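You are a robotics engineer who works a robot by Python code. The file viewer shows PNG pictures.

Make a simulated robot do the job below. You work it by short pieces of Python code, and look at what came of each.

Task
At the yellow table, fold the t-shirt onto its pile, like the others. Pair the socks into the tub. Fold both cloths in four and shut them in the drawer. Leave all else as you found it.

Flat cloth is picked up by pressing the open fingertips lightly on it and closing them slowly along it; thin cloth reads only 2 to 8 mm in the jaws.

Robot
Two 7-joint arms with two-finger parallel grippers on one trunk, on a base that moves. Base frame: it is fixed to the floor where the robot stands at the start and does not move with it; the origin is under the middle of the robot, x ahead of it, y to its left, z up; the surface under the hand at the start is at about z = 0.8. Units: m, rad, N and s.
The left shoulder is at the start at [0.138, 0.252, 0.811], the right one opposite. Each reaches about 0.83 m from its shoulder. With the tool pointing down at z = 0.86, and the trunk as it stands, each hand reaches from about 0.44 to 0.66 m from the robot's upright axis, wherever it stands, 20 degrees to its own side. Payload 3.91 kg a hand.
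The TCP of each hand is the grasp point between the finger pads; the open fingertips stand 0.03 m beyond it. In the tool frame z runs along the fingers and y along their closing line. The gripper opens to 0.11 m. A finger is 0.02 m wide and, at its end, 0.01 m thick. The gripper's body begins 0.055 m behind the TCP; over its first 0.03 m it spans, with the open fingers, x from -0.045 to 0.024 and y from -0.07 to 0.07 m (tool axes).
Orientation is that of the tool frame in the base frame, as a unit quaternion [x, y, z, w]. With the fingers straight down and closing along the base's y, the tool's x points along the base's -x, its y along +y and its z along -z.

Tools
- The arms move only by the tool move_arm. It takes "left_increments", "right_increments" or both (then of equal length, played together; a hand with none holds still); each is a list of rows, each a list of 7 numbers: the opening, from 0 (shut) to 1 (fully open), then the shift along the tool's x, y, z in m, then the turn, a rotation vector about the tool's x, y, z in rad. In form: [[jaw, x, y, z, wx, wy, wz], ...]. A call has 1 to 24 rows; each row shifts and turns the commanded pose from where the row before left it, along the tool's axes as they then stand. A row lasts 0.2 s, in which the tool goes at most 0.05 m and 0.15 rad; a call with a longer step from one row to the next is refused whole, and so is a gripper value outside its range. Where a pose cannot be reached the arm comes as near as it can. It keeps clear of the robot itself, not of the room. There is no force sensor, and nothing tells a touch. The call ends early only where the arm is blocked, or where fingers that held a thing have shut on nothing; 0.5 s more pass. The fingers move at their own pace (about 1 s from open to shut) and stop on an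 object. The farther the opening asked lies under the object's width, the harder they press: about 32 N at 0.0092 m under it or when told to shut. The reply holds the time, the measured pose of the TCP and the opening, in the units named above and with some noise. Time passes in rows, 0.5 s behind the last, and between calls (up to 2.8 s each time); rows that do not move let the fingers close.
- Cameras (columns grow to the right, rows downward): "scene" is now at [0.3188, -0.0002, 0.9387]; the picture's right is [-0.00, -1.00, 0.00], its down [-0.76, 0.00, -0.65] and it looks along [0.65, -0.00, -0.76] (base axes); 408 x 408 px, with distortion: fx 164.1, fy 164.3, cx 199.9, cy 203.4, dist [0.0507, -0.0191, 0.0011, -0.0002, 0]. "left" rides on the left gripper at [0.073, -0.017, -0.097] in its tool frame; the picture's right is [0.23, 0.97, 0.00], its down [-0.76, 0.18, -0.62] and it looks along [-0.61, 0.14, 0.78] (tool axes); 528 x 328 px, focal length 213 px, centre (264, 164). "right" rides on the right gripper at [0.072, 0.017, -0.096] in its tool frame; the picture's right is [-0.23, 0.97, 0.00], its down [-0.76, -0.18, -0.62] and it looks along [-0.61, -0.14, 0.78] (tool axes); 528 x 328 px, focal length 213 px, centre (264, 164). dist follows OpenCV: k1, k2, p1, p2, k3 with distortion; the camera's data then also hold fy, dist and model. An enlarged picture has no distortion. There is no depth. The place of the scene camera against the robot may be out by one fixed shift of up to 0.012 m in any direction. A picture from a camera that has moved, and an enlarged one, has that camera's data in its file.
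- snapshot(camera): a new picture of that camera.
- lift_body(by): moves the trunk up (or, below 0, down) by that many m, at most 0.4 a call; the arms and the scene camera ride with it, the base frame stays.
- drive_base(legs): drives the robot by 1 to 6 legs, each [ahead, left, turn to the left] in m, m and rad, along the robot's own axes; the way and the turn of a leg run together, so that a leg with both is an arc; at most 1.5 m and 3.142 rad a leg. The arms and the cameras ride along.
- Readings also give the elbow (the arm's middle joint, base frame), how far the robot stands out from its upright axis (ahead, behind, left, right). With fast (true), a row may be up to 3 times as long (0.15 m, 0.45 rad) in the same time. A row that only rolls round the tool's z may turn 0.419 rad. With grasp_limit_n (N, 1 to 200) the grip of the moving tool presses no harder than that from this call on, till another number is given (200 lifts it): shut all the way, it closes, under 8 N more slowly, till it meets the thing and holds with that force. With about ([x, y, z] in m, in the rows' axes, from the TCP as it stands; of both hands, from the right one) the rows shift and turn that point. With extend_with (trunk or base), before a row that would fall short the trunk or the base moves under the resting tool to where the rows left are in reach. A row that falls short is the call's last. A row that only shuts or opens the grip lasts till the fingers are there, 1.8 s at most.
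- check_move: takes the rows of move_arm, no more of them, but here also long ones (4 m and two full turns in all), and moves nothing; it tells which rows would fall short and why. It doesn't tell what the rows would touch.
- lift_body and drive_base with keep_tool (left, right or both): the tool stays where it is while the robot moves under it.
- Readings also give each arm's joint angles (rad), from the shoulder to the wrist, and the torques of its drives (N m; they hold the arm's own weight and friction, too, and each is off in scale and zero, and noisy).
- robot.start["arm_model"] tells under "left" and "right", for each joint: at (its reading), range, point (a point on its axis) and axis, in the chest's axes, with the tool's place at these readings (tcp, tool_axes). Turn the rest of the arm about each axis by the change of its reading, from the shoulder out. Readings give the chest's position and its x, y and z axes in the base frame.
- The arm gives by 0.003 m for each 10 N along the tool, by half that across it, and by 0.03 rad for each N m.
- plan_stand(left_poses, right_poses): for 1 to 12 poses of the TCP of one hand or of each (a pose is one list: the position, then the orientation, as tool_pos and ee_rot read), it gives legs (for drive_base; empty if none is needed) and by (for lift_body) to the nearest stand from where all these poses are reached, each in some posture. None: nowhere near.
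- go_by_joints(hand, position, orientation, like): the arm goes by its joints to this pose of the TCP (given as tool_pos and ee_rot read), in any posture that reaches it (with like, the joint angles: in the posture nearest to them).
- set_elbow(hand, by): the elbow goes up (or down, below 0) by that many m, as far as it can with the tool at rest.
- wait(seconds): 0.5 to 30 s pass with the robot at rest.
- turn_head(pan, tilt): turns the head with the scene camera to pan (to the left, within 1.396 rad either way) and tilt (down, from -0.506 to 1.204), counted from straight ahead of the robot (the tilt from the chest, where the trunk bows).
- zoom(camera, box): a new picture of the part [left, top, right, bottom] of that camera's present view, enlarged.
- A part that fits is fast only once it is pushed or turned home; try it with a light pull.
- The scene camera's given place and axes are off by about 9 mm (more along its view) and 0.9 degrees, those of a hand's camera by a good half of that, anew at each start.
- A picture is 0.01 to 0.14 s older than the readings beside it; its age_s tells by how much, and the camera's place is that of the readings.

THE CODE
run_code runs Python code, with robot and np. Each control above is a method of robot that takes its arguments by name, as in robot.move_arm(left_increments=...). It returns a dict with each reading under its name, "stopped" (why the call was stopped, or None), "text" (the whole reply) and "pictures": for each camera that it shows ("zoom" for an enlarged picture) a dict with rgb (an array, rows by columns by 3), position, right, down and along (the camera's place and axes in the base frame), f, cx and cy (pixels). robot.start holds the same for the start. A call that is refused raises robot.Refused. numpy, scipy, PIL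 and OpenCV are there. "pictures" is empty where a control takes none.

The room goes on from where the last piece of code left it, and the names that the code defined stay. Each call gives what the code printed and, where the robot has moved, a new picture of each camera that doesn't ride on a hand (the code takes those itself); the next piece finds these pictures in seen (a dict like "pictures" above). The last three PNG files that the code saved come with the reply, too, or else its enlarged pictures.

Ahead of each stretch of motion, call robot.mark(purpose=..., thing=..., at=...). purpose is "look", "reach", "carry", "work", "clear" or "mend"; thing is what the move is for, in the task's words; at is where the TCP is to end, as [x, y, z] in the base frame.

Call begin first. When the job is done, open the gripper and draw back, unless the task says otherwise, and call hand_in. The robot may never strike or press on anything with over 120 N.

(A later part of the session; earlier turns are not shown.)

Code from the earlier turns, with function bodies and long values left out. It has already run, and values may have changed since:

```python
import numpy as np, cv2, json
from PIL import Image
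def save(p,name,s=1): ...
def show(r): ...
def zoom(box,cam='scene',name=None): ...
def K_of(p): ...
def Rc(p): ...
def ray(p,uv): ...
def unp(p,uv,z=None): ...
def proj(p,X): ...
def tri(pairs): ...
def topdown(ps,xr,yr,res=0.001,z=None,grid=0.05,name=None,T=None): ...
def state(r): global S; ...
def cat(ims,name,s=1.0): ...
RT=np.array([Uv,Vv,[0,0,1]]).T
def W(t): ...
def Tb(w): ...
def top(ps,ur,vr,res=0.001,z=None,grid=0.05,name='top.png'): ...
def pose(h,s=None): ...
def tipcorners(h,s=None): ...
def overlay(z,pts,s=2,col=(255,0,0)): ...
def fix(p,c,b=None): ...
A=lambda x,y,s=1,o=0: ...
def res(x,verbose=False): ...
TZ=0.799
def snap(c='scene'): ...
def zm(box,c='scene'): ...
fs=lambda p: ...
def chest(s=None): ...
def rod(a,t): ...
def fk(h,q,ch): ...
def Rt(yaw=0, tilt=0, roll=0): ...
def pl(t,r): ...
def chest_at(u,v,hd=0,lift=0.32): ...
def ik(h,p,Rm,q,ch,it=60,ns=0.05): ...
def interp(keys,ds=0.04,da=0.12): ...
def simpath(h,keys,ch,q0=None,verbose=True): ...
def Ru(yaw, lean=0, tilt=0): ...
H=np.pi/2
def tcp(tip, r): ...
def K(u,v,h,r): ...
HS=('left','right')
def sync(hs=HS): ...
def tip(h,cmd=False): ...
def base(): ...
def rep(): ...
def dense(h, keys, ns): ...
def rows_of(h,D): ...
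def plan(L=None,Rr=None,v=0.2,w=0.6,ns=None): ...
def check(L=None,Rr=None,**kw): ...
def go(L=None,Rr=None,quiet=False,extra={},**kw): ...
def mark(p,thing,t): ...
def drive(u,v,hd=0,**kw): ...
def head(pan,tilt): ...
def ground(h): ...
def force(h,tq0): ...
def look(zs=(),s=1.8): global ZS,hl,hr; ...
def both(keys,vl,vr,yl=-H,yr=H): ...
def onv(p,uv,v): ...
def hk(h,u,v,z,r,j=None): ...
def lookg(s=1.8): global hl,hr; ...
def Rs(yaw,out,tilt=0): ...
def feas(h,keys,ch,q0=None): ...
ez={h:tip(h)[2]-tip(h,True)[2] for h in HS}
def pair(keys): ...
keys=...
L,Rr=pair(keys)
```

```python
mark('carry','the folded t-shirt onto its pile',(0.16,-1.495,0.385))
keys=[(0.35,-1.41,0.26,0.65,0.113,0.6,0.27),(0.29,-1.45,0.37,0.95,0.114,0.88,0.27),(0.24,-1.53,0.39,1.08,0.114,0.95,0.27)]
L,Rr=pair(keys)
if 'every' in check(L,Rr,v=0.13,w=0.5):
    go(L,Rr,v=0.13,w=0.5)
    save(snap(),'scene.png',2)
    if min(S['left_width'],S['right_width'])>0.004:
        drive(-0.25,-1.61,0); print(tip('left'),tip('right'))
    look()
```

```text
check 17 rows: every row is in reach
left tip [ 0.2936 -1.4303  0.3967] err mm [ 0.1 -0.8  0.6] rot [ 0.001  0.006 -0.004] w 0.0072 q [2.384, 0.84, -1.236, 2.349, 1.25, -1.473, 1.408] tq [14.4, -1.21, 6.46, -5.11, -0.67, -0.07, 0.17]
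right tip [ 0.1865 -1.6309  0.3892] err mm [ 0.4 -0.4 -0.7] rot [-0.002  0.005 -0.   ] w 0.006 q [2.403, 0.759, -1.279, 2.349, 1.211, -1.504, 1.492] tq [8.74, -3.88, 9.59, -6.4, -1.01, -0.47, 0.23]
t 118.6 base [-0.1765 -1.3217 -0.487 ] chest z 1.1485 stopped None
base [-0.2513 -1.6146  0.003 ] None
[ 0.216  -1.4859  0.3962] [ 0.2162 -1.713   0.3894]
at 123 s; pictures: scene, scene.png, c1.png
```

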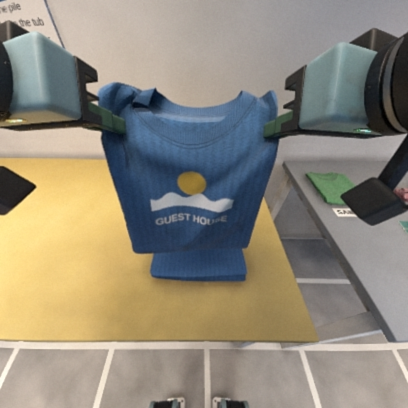

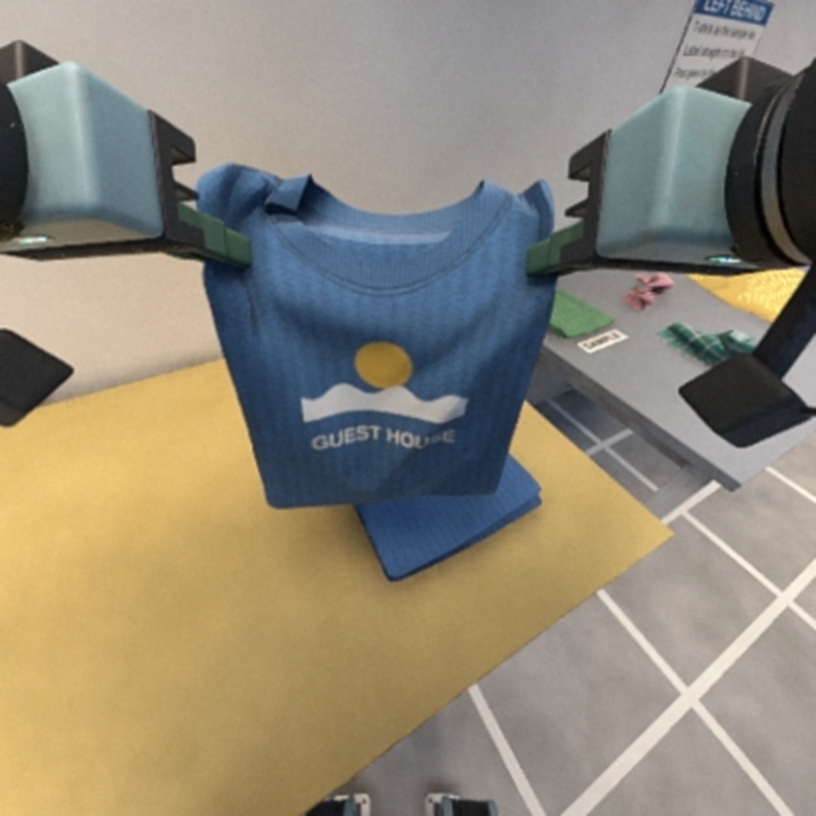

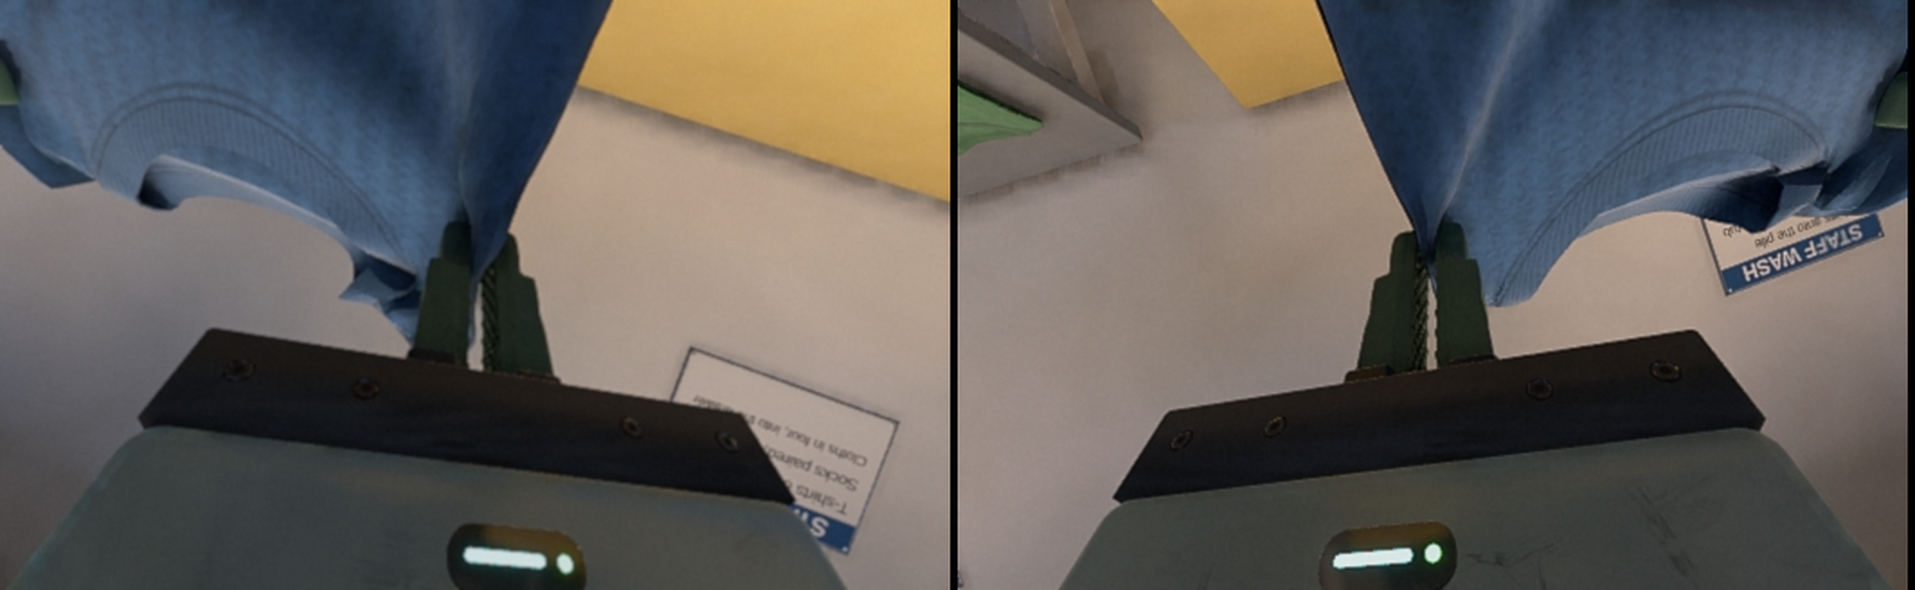

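```python
P=snap(); za=zm([115,200,275,300]); cat([za],'c0.png',2)
print(Tb(unp(P,[(151,273),(245,276)],TZ+0.028)), Tb(unp(P,[(133,252),(248,248)],TZ+0.10)))
CV=-1.612
mark('carry','the folded t-shirt onto its pile',(0.42,CV+0.114,0.045))
keys=[(0.135,CV,0.35,H,0.114,0.85,0.27),(0.195,CV,0.278,H,0.114,0.75,0.27),(0.30,CV,0.17,H,0.114,0.6,0.27),(0.385,CV,0.085,H,0.114,0.4,0.27),(0.42,CV,0.05,H,0.114,0.3,0.27)]
L,Rr=pair(keys)
if 'every' in check(L,Rr,v=0.1):
    go(L[:4],Rr[:4],v=0.1)
    look([[115,160,275,300]])
```

```text
[[ 0.1408 -1.4769  0.827 ]
 [ 0.1347 -1.7363  0.827 ]] [[ 0.166  -1.4403  0.899 ]
 [ 0.1794 -1.7381  0.899 ]]
check 28 rows: left hand would fall short: row 2, 3, 4 (row 2: joint 4 at its end (1 is at the shoulder); short by 0.015 m and 0.017 rad; another posture of the arm reaches the last pose; with extend_with the robot looks for a place from which the rows are in reach)
right hand would fall short: row 2, 3, 4 (row 2: joint 4 at its end (1 is at the shoulder); short by 0.021 m and 0.017 rad; another posture of the arm reaches the last pose; with extend_with the robot looks for a place from which the rows are in reach)
at 124 s; pictures: scene, c0.png
```

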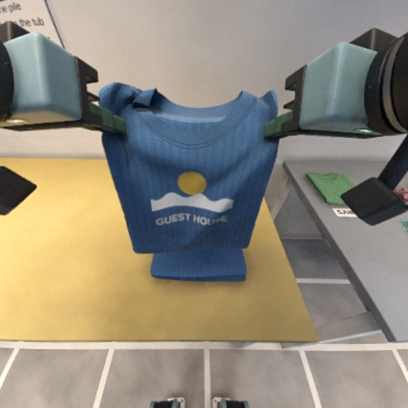

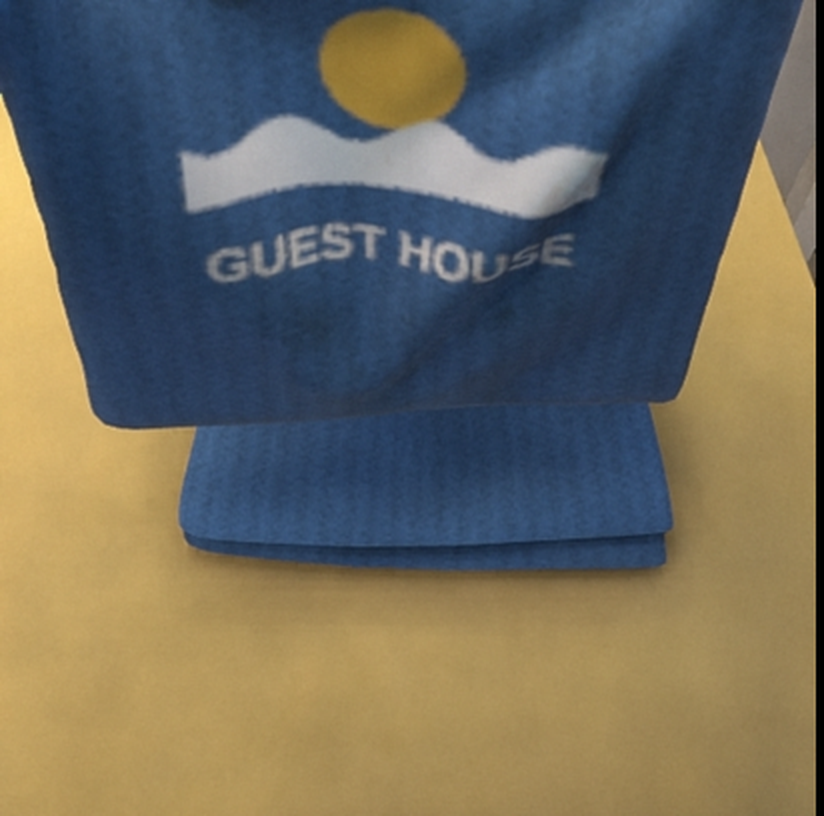

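```python
CV=-1.616
keys=[(0.165,CV,0.352,H,0.114,0.75,0.27),(0.205,CV,0.28,H,0.114,0.65,0.27),(0.30,CV,0.172,H,0.114,0.55,0.27),(0.385,CV,0.085,H,0.114,0.4,0.27),(0.42,CV,0.05,H,0.114,0.3,0.27)]
L,Rr=pair(keys)
if 'every' in check(L,Rr,v=0.1):
    go(L[:4],Rr[:4],v=0.1)
    look([[115,160,275,300]])
```

```text
check 27 rows: every row is in reach
left tip [ 0.3849 -1.5032  0.0911] err mm [-0.1 -1.2 -0.1] rot [ 0.    -0.001 -0.001] w 0.0069 q [1.888, 0.559, -1.524, 1.534, 1.271, -1.091, 0.958] tq [25.13, 0.68, 9.2, -0.15, -0.22, 0.22, 0.16]
right tip [ 0.3849 -1.7311  0.0853] err mm [-0.2 -1.   0.3] rot [ 0.    -0.001 -0.004] w 0.006 q [1.89, 0.595, -1.543, 1.553, 1.271, -1.072, 0.97] tq [13.22, -0.31, 12.37, 0.18, -0.44, -0.09, 0.32]
t 129.8 base [-0.2513 -1.6149  0.003 ] chest z 1.1493 stopped None
at 130 s; pictures: scene, c1.png, c2.png
```

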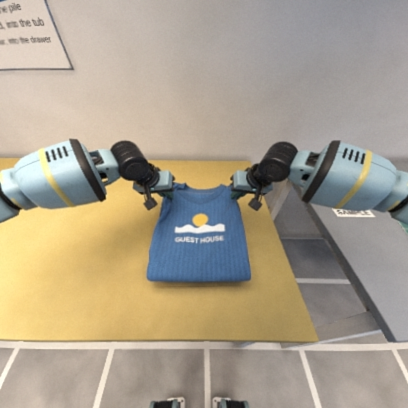

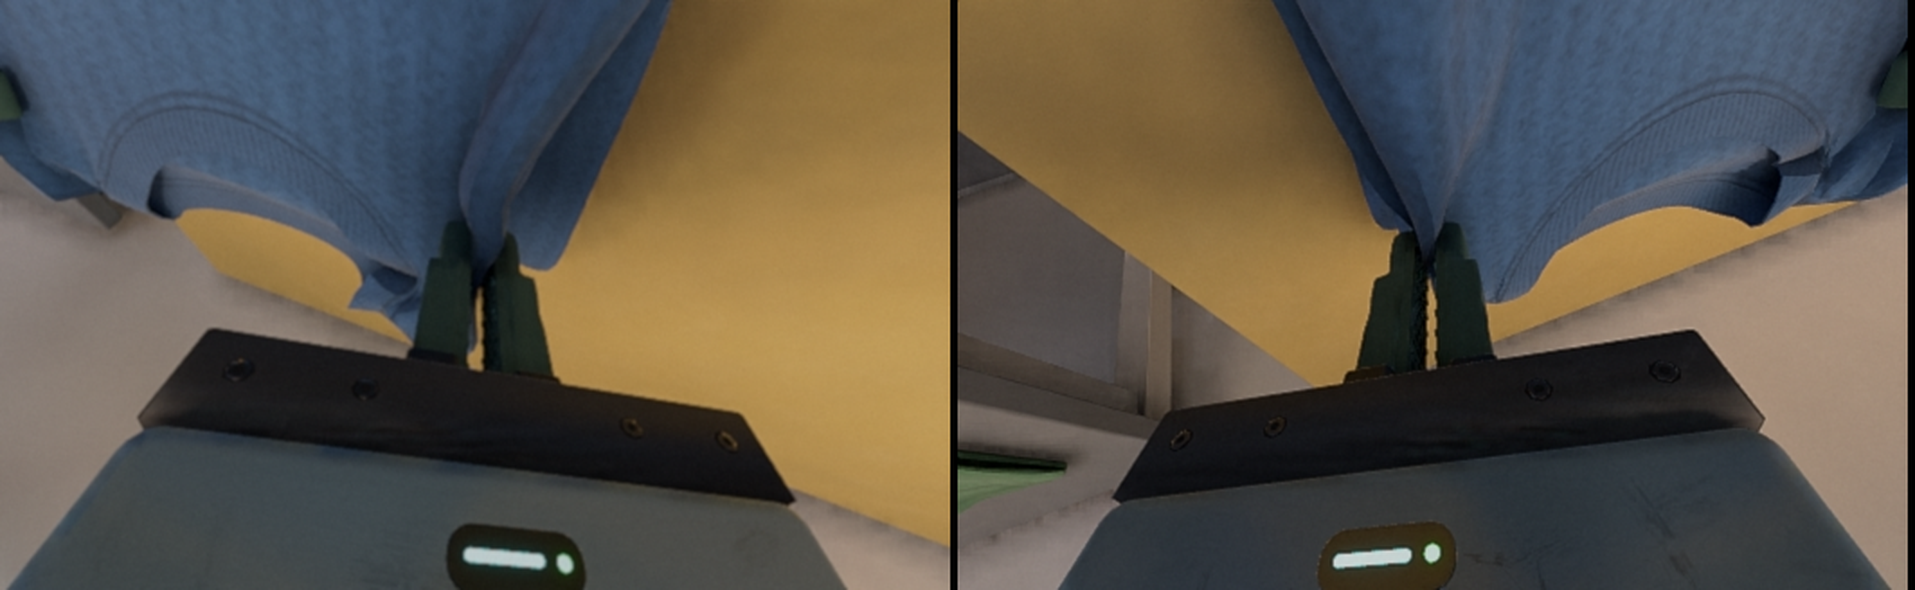

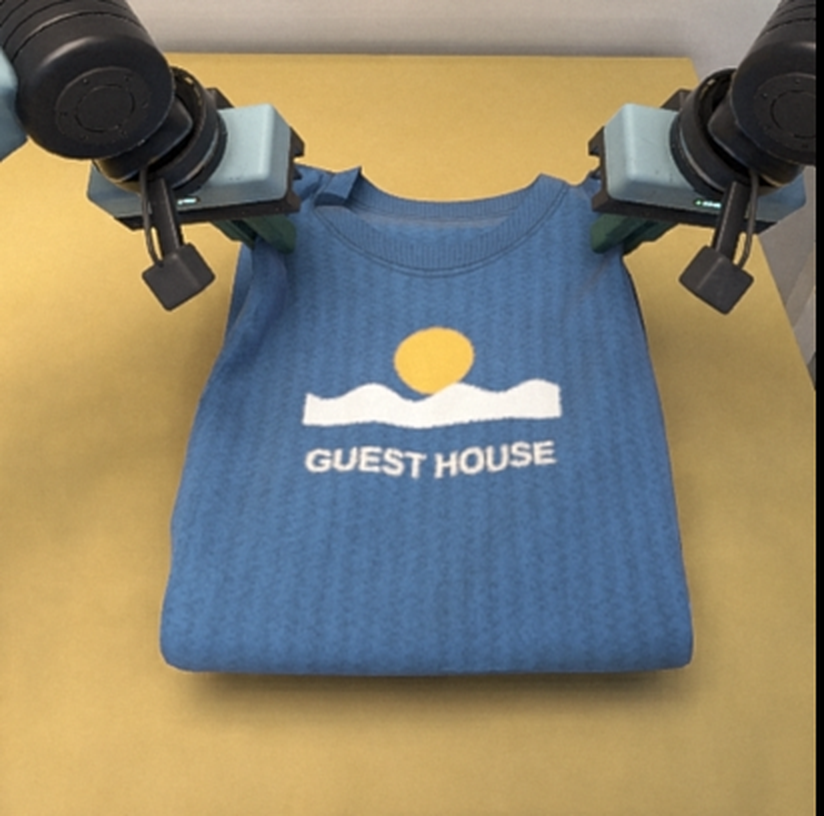

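```python
print(Tb(unp(ZS[0],[(165/2,660/2),(690/2,660/2)],TZ+0.038)))
CV=-1.612
L,Rr=pair([(0.41,CV,0.058,H,0.114,0.32,0.27),(0.42,CV,0.042,H,0.114,0.25,0.27)])
go(L,Rr,v=0.06)
P=snap(); za=zm([125,165,275,300]); top([P,za],(0.05,0.55),(-1.85,-1.38),res=0.0006,z=TZ+0.04,name='t1.png')
mark('clear','the t-shirt',(0.40,CV+0.17,0.16))
L,Rr=pair([(0.42,CV,0.044,H,0.128,0.25,0.3,0.035),(0.42,CV,0.07,H,0.142,0.25,0.3,0.035),(0.39,CV,0.17,H,0.19,0.2,0.1,0.04)])
go(L,Rr,ns=[3,2,4])
P=snap(); za=zm([125,165,275,300]); cat([za],'c2.png',2); top([P,za],(0.05,0.55),(-1.85,-1.38),res=0.0006,z=TZ+0.04,name='t2.png')
cat([np.array(Image.open(f)) for f in ('t1.png','t2.png')],'c3.png'); look(); cat([za],'c2.png',2)
```

```text
[[ 0.1208 -1.4736  0.837 ]
 [ 0.1229 -1.7467  0.837 ]]
left tip [ 0.4197 -1.5001  0.0534] err mm [-0.4 -2.   5.1] rot [-0.005 -0.005 -0.004] w 0.0072 q [1.838, 0.401, -1.485, 1.145, 1.449, -1.138, 0.684] tq [21.63, 1.23, 5.92, -1.8, -0.46, 0.02, -0.04]
right tip [ 0.4192 -1.7269  0.0439] err mm [-0.8 -1.   1.9] rot [ 0.006 -0.002 -0.001] w 0.006 q [1.831, 0.424, -1.506, 1.162, 1.45, -1.114, 0.705] tq [12.68, -1.19, 9.51, -0.94, -0.45, -0.18, 0.25]
t 131.5 base [-0.2514 -1.6149  0.003 ] chest z 1.1493 stopped None
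left tip [ 0.3906 -1.4227  0.1771] err mm [ 0.7 -0.8  0.9] rot [0.001 0.001 0.001] w 0.0411 q [2.094, 0.553, -1.504, 1.326, 1.529, -1.463, 0.757] tq [24.59, -0.64, 8.58, -1.28, 0.01, 0.18, 0.03]
right tip [ 0.3896 -1.8034  0.1697] err mm [-0.4 -1.4 -0.4] rot [ 0.002 -0.    -0.005] w 0.0405 q [2.08, 0.581, -1.506, 1.36, 1.518, -1.452, 0.785] tq [13.22, -2.43, 11.6, -0.71, -0.1, -0.17, 0.28]
t 134.4 base [-0.2513 -1.6149  0.003 ] chest z 1.1471 stopped None
at 134 s; pictures: scene, c3.png, c1.png, c2.png
```

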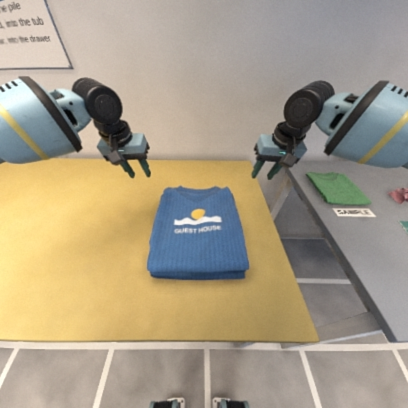

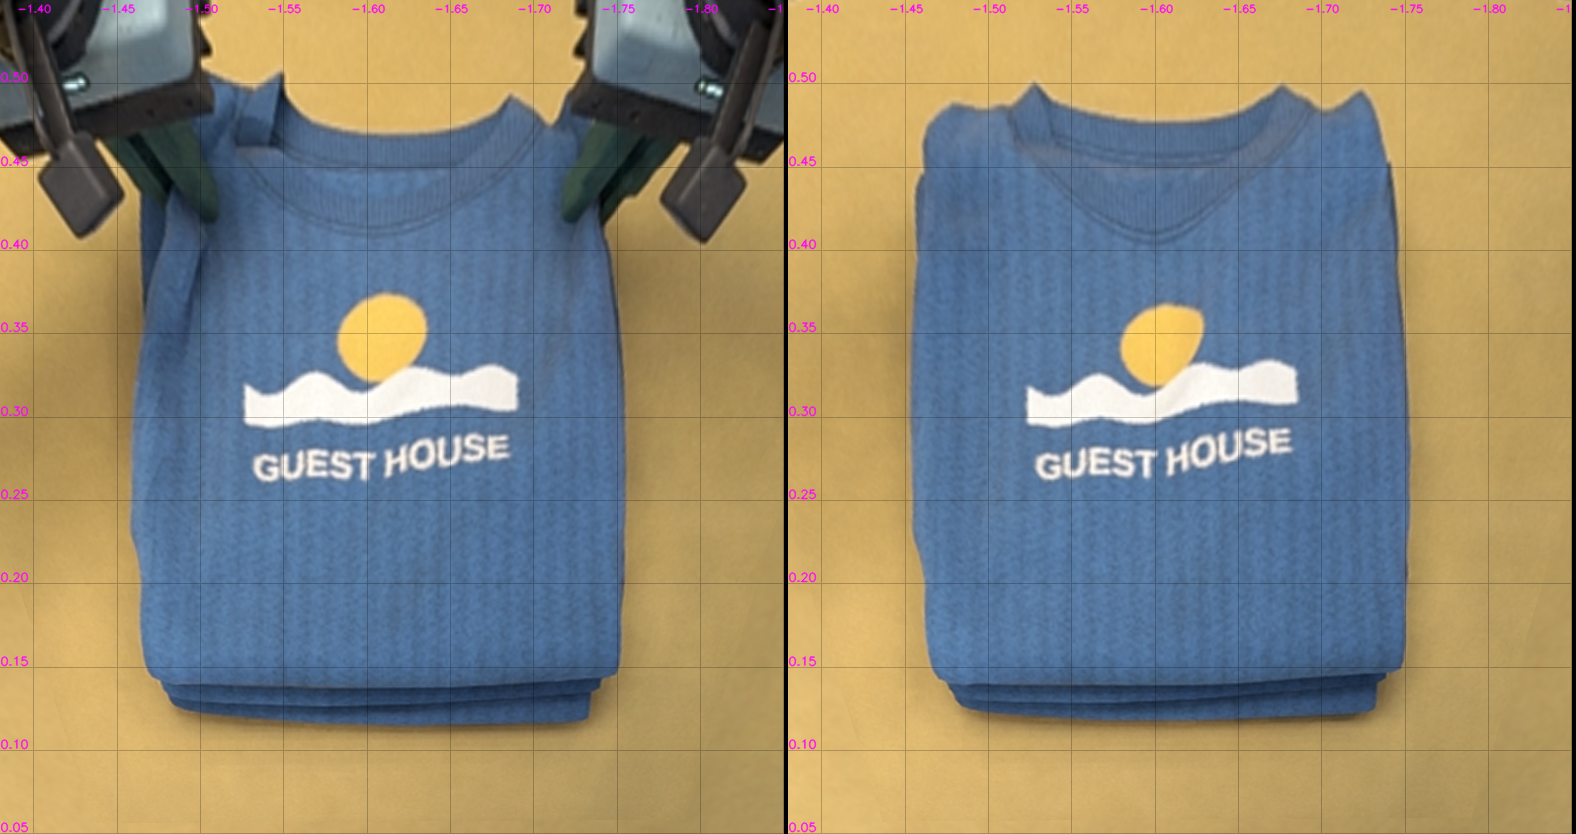

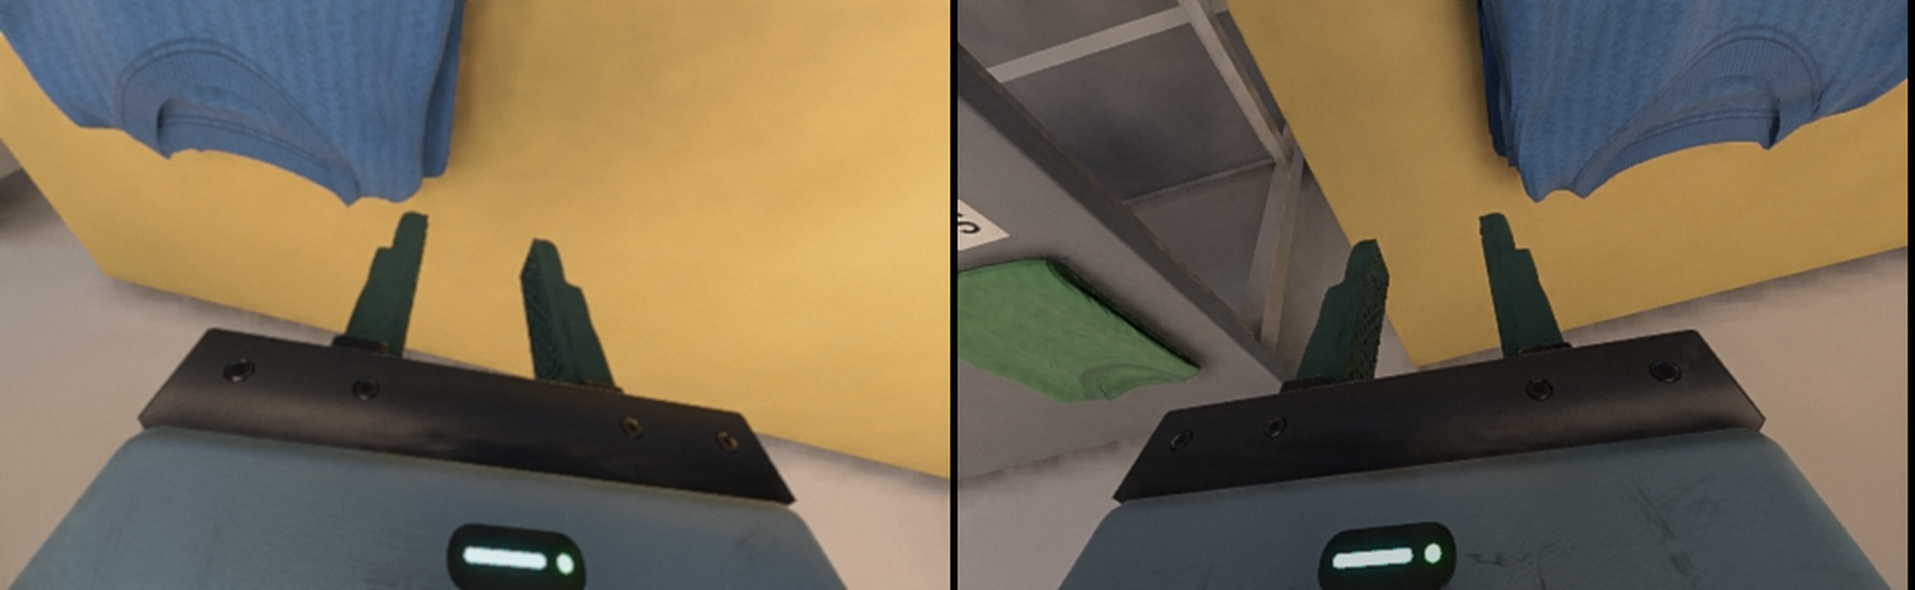

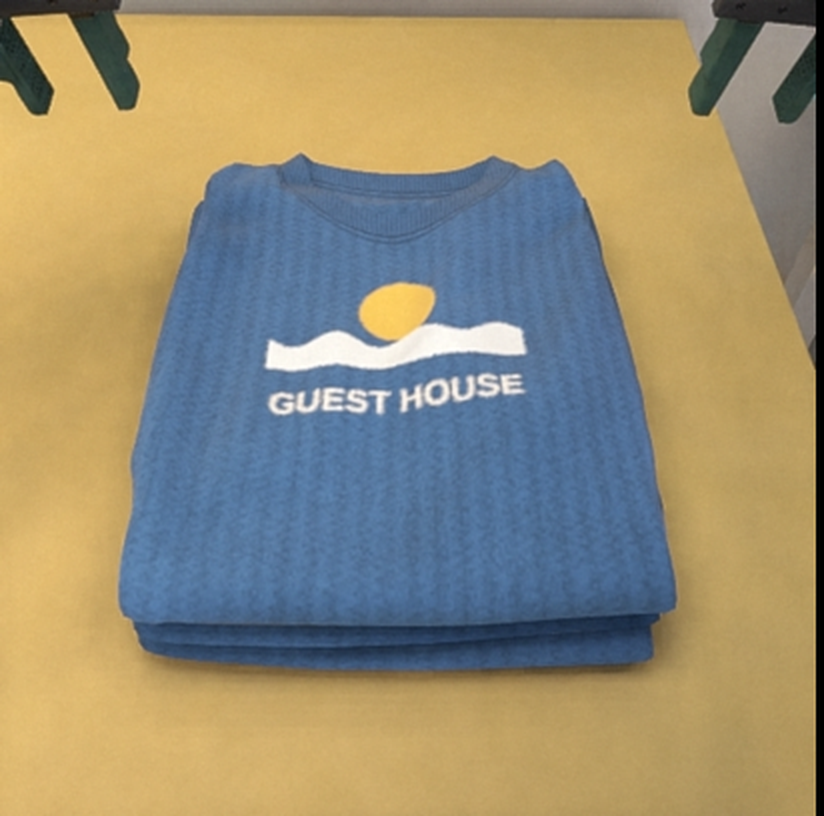

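```python
mark('reach','the socks',(0.38,0.0,0.17))
drive(-0.27,-0.2,0)
P=snap(); save(P,'scene.png',2.5)
za=zm([110,150,270,300]); zb=zm([110,220,290,345]); zc=zm([250,160,408,345])
top([P,zc,za,zb],(-0.05,0.8),(-0.8,0.25),res=0.0008)
print(tip('left'),tip('right'))
```

```text
base [-0.2981 -0.2241  0.036 ] None
[ 0.3397 -0.0174  0.1768] [ 0.3489 -0.3974  0.1696]
at 147 s; pictures: scene, scene.png, top.png
```

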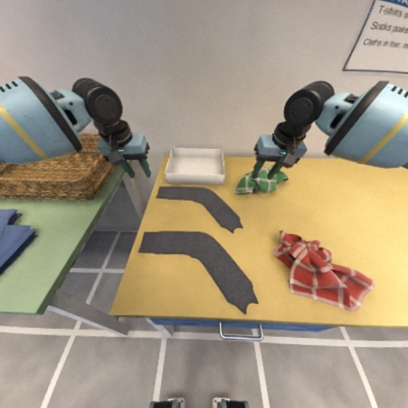

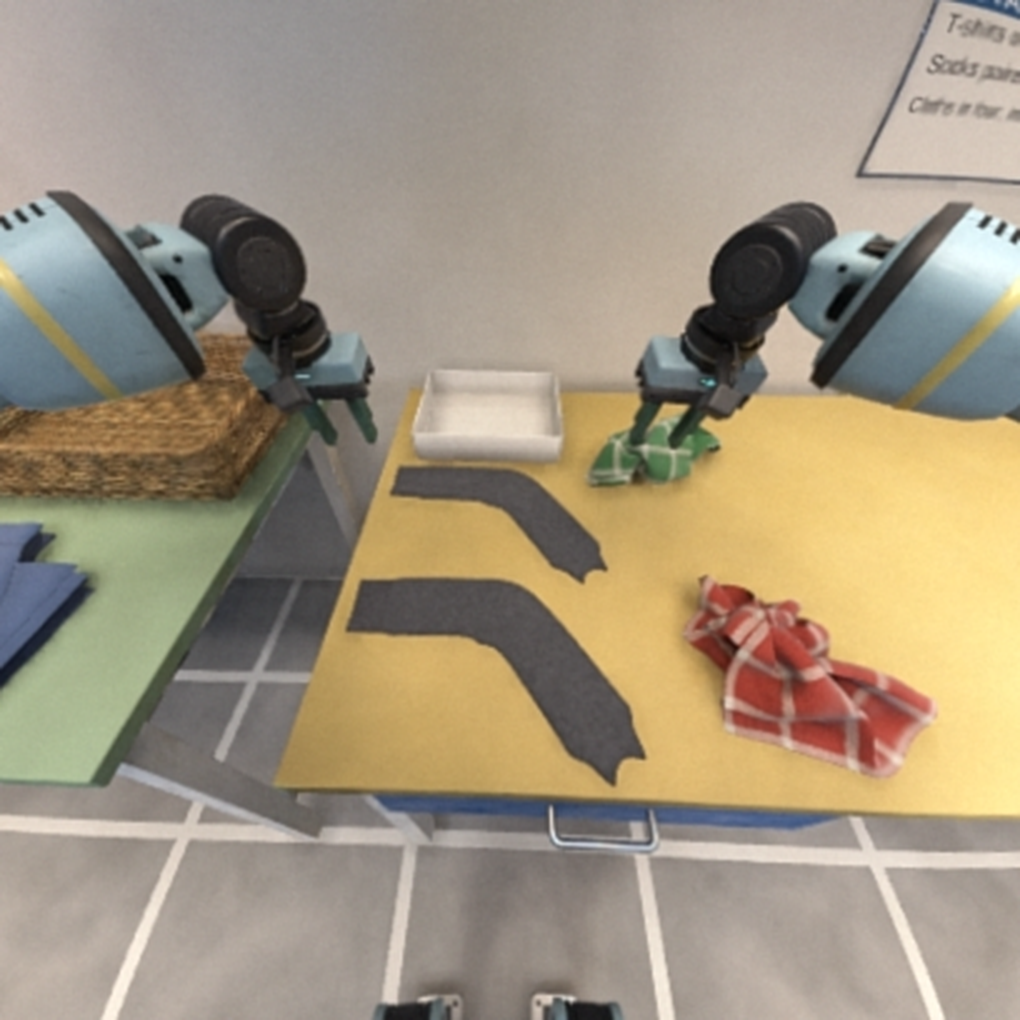

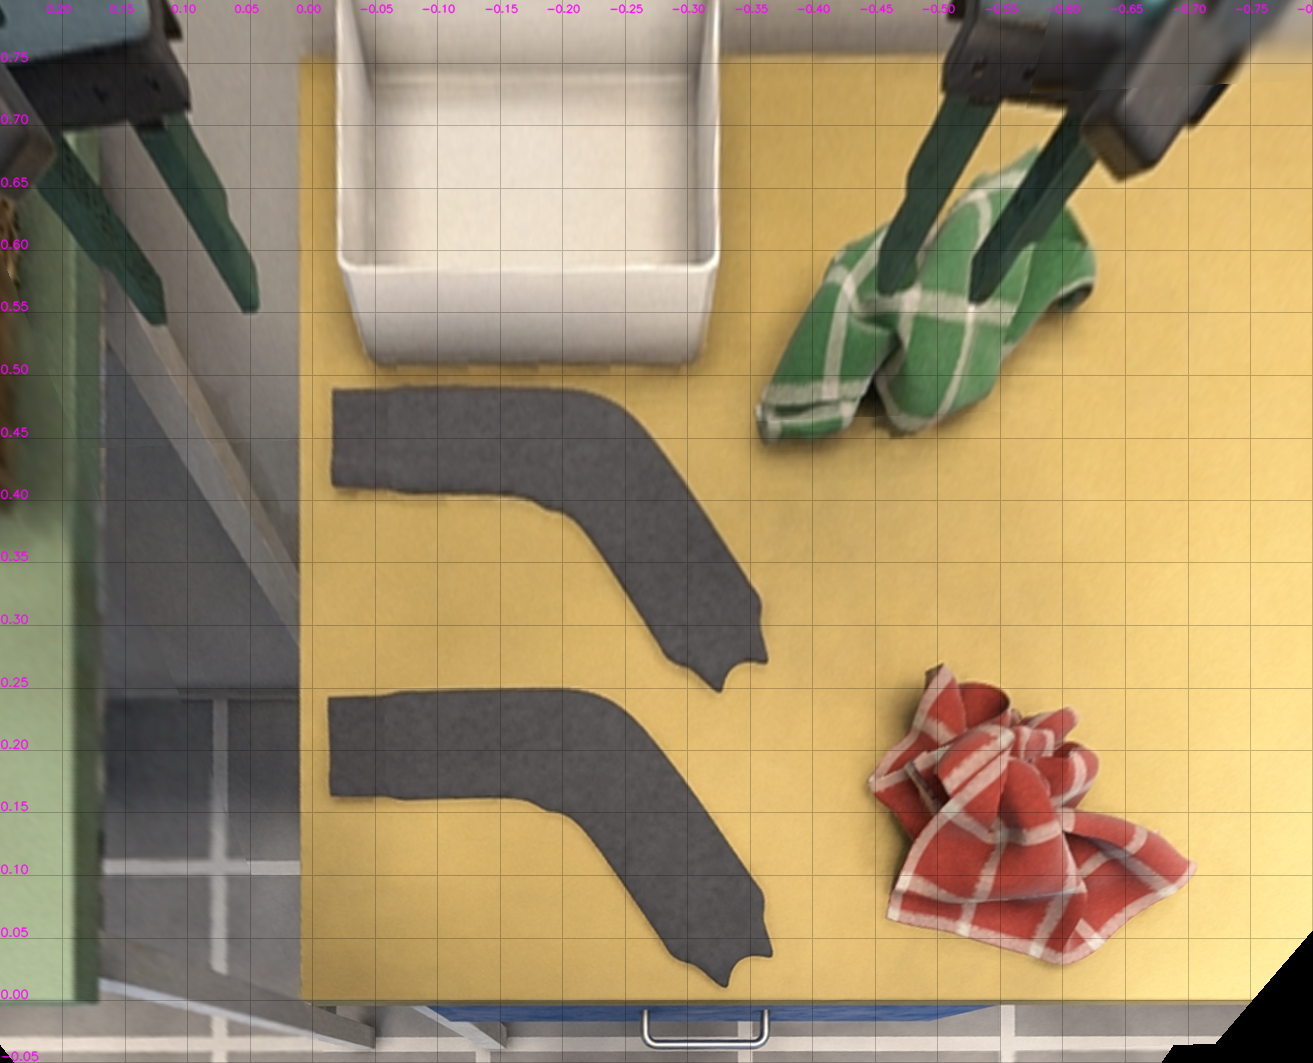

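```python
dB=np.array([0.84,0.54]); nB=np.array([0.272,-0.338]); YT=-1.0
c=nB+0.032*dB
L=[hk('left',0.43,-0.04,0.09,Rt(0,0.33,0.03),0.04),hk('left',0.45,-0.047,0.02,Rt(0,0.4),0.04)]
Rr=[hk('right',0.315,-0.345,0.10,Rt(-0.7,0.05),0.04),hk('right',c[0],c[1],0.02,Rt(YT),0.04)]
if 'every' in check(L,Rr):
    mark('reach','the far sock',L[-1]); go(L,Rr)
    lookg(); cat([zm([130,160,270,270])],'c2.png',2)
```

```text
check 10 rows: every row is in reach
left tip [ 0.4498 -0.0474  0.0263] err mm [-0.1 -0.3  0.2] rot [-0.001  0.003 -0.002] w 0.0411 q [1.866, 0.178, -1.609, 0.695, 1.306, -1.052, 0.559] tq [28.39, 0.13, 5.57, -0.41, -0.12, 0.18, 0.09]
right tip [ 0.2982 -0.3218  0.0199] err mm [-0.6 -1.  -0.1] rot [-0.002  0.001  0.   ] w 0.0405 q [1.871, 0.346, -1.611, 1.241, 1.456, -1.433, 1.941] tq [13.92, -3.41, 11.26, 0.07, 0.0, -0.45, 0.25]
t 149.1 base [-0.2981 -0.2242  0.036 ] chest z 1.1481 stopped None
at 149 s; pictures: scene, c1.png, c2.png
```

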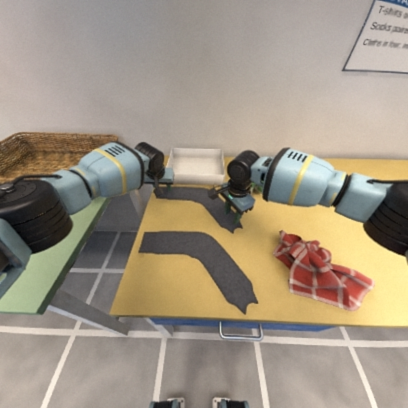

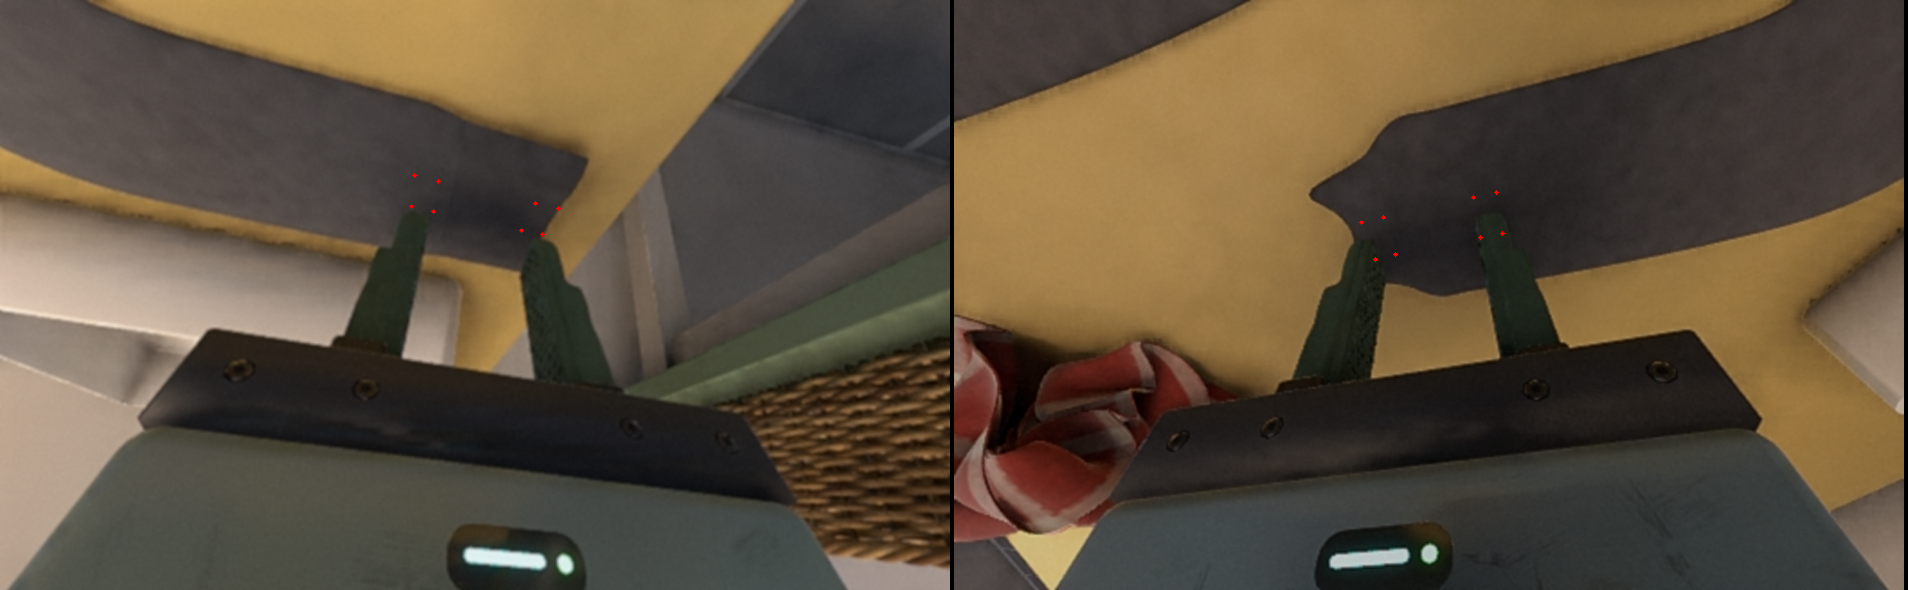

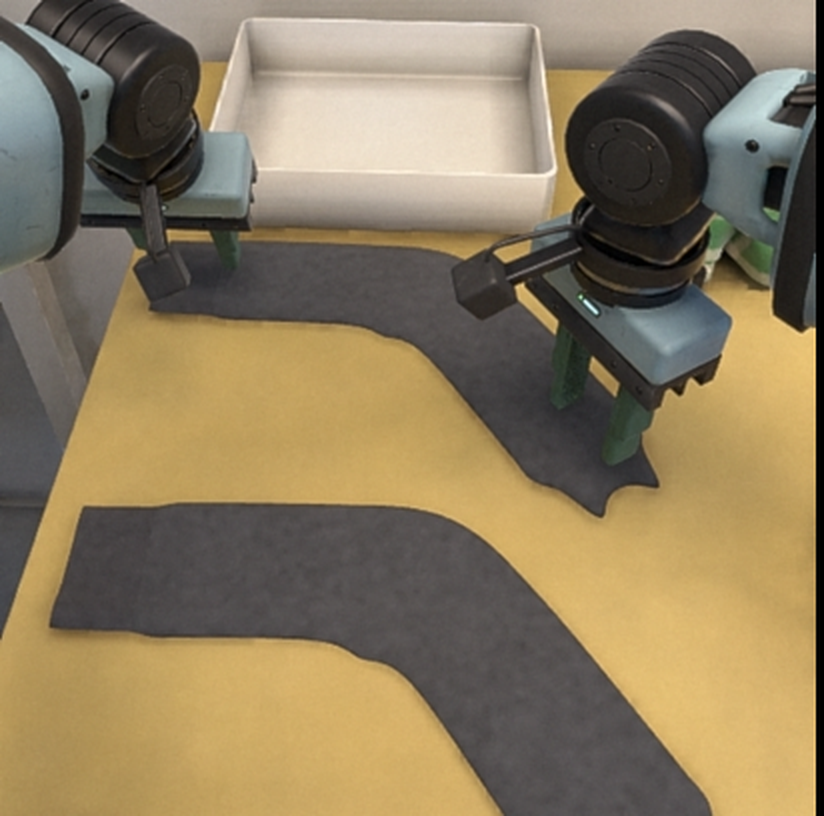

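```python
def pinch(spec,thing,n=5,wend=0.004):
    # spec[h]=(u,v,hcmd,R,keep) keep=+1: the +y finger stays, -1: the -y finger stays, 0: both move
    k0={h:[hk(h,s[0],s[1],s[2],s[3])] for h,s in spec.items()}
    h0=list(spec)[0]; mark('reach',thing,k0[h0][0])
    d=max(np.linalg.norm(np.array(k0[h][0][:3])-tip(h,True)) for h in spec)
    go(k0.get('left'),k0.get('right'),ns=[max(2,int(np.ceil(d/0.009)))],quiet=True)
    ez={h:round(tip(h)[2]-tip(h,True)[2],4) for h in spec}; print('press',ez)
    if min(ez.values())<0.001:
        for h in spec:
            if ez[h]<0.001: spec[h]=spec[h][:2]+(spec[h][2]-0.003,)+spec[h][3:]; k0[h]=[hk(h,*spec[h][:4])]
        go(k0.get('left'),k0.get('right'),ns=[1],quiet=True)
        ez={h:round(tip(h)[2]-tip(h,True)[2],4) for h in spec}; print('press',ez)
        if min(ez.values())<0.001: return False
    k={}
    for h,s in spec.items():
        y=(s[3].apply([0,1,0])@RT)[:2]; y/=np.linalg.norm(y); w=S[h+'_width']
        a=np.array(s[:2])+s[4]*y*(w-0.016)/2; b=np.array(s[:2])+s[4]*y*(w-wend)/2
        k[h]=[hk(h,a[0],a[1],s[2],s[3],0.016),hk(h,b[0],b[1],s[2],s[3],0),hk(h,b[0],b[1],s[2],s[3],0)]
    mark('work','pinch '+thing,k[h0][-1])
    return go(k.get('left'),k.get('right'),ns=[n,1,1])
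ok=pinch({'left':(0.449,-0.046,0.001,Rt(0,0.4),-1),'right':(c[0],c[1],-0.002,Rt(YT),1)},'the far sock')
look()
FL=np.array([0.2025,-0.062]); FR=np.array([0.079,-0.314])
def off(keys,FL,FR,rl,rr):
    return [hk('left',FL[0]+k[0],FL[1]+k[1],k[2],rl(k)) for k in keys],[hk('right',FR[0]+k[0],FR[1]+k[1],k[2],rr(k)) for k in keys]
keys=[(0.215,-0.012,0.08,0.4),(0.15,-0.04,0.125,0.4),(0.10,-0.05,0.125,0.4),(0.06,-0.033,0.07,0.4),(0.015,-0.008,0.022,0.35),(0,0,0.008,0.3)]
L,Rr=off(keys,FL,FR,lambda k:Rt(0,k[3]),lambda k:Rt(YT+0.03))
if ok and min(S['left_width'],S['right_width'])>0.002 and 'every' in check(L,Rr,v=0.13):
    mark('carry','the far sock onto the near one',L[-1]); go(L[:3],Rr[:3],v=0.13)
    Image.open('c1.png').save('c0.png'); look([[110,170,290,330]])
```

```text
press {'left': np.float64(0.0038), 'right': np.float64(0.0017)}
left tip [ 0.4498 -0.0617  0.0109] err mm [0.7 1.4 3.7] rot [ 0.005 -0.004 -0.001] w 0.003 q [1.836, 0.126, -1.602, 0.634, 1.281, -1.031, 0.56] tq [22.8, -1.78, 4.21, -0.15, 0.3, 0.03, 0.01]
right tip [ 0.3123 -0.3128 -0.0003] err mm [-0.9 -1.3  1.7] rot [ 0.003 -0.002  0.003] w 0.0033 q [1.834, 0.281, -1.606, 1.115, 1.436, -1.403, 1.881] tq [12.12, -2.61, 9.02, 0.12, -0.32, -0.07, 0.26]
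t 152.1 base [-0.2981 -0.2242  0.036 ] chest z 1.1479 stopped None
check 17 rows: every row is in reach
left tip [ 0.3017 -0.1123  0.1311] err mm [-0.7 -0.4 -0. ] rot [ 0.003  0.003 -0.001] w 0.003 q [2.061, 0.45, -1.62, 1.642, 1.22, -1.379, 1.197] tq [23.21, 0.14, 9.59, -1.15, -0.14, 0.07, -0.01]
right tip [ 0.1788 -0.3649  0.1252] err mm [-0.1 -1.   0.2] rot [ 0.004  0.002 -0.003] w 0.0033 q [2.011, 0.67, -1.522, 1.906, 1.567, -1.606, 2.243] tq [10.61, -2.9, 11.37, -1.01, 0.02, -0.45, 0.19]
t 154.6 base [-0.2981 -0.2242  0.036 ] chest z 1.1474 stopped None
at 156 s; pictures: scene, c0.png, c1.png, c2.png
```

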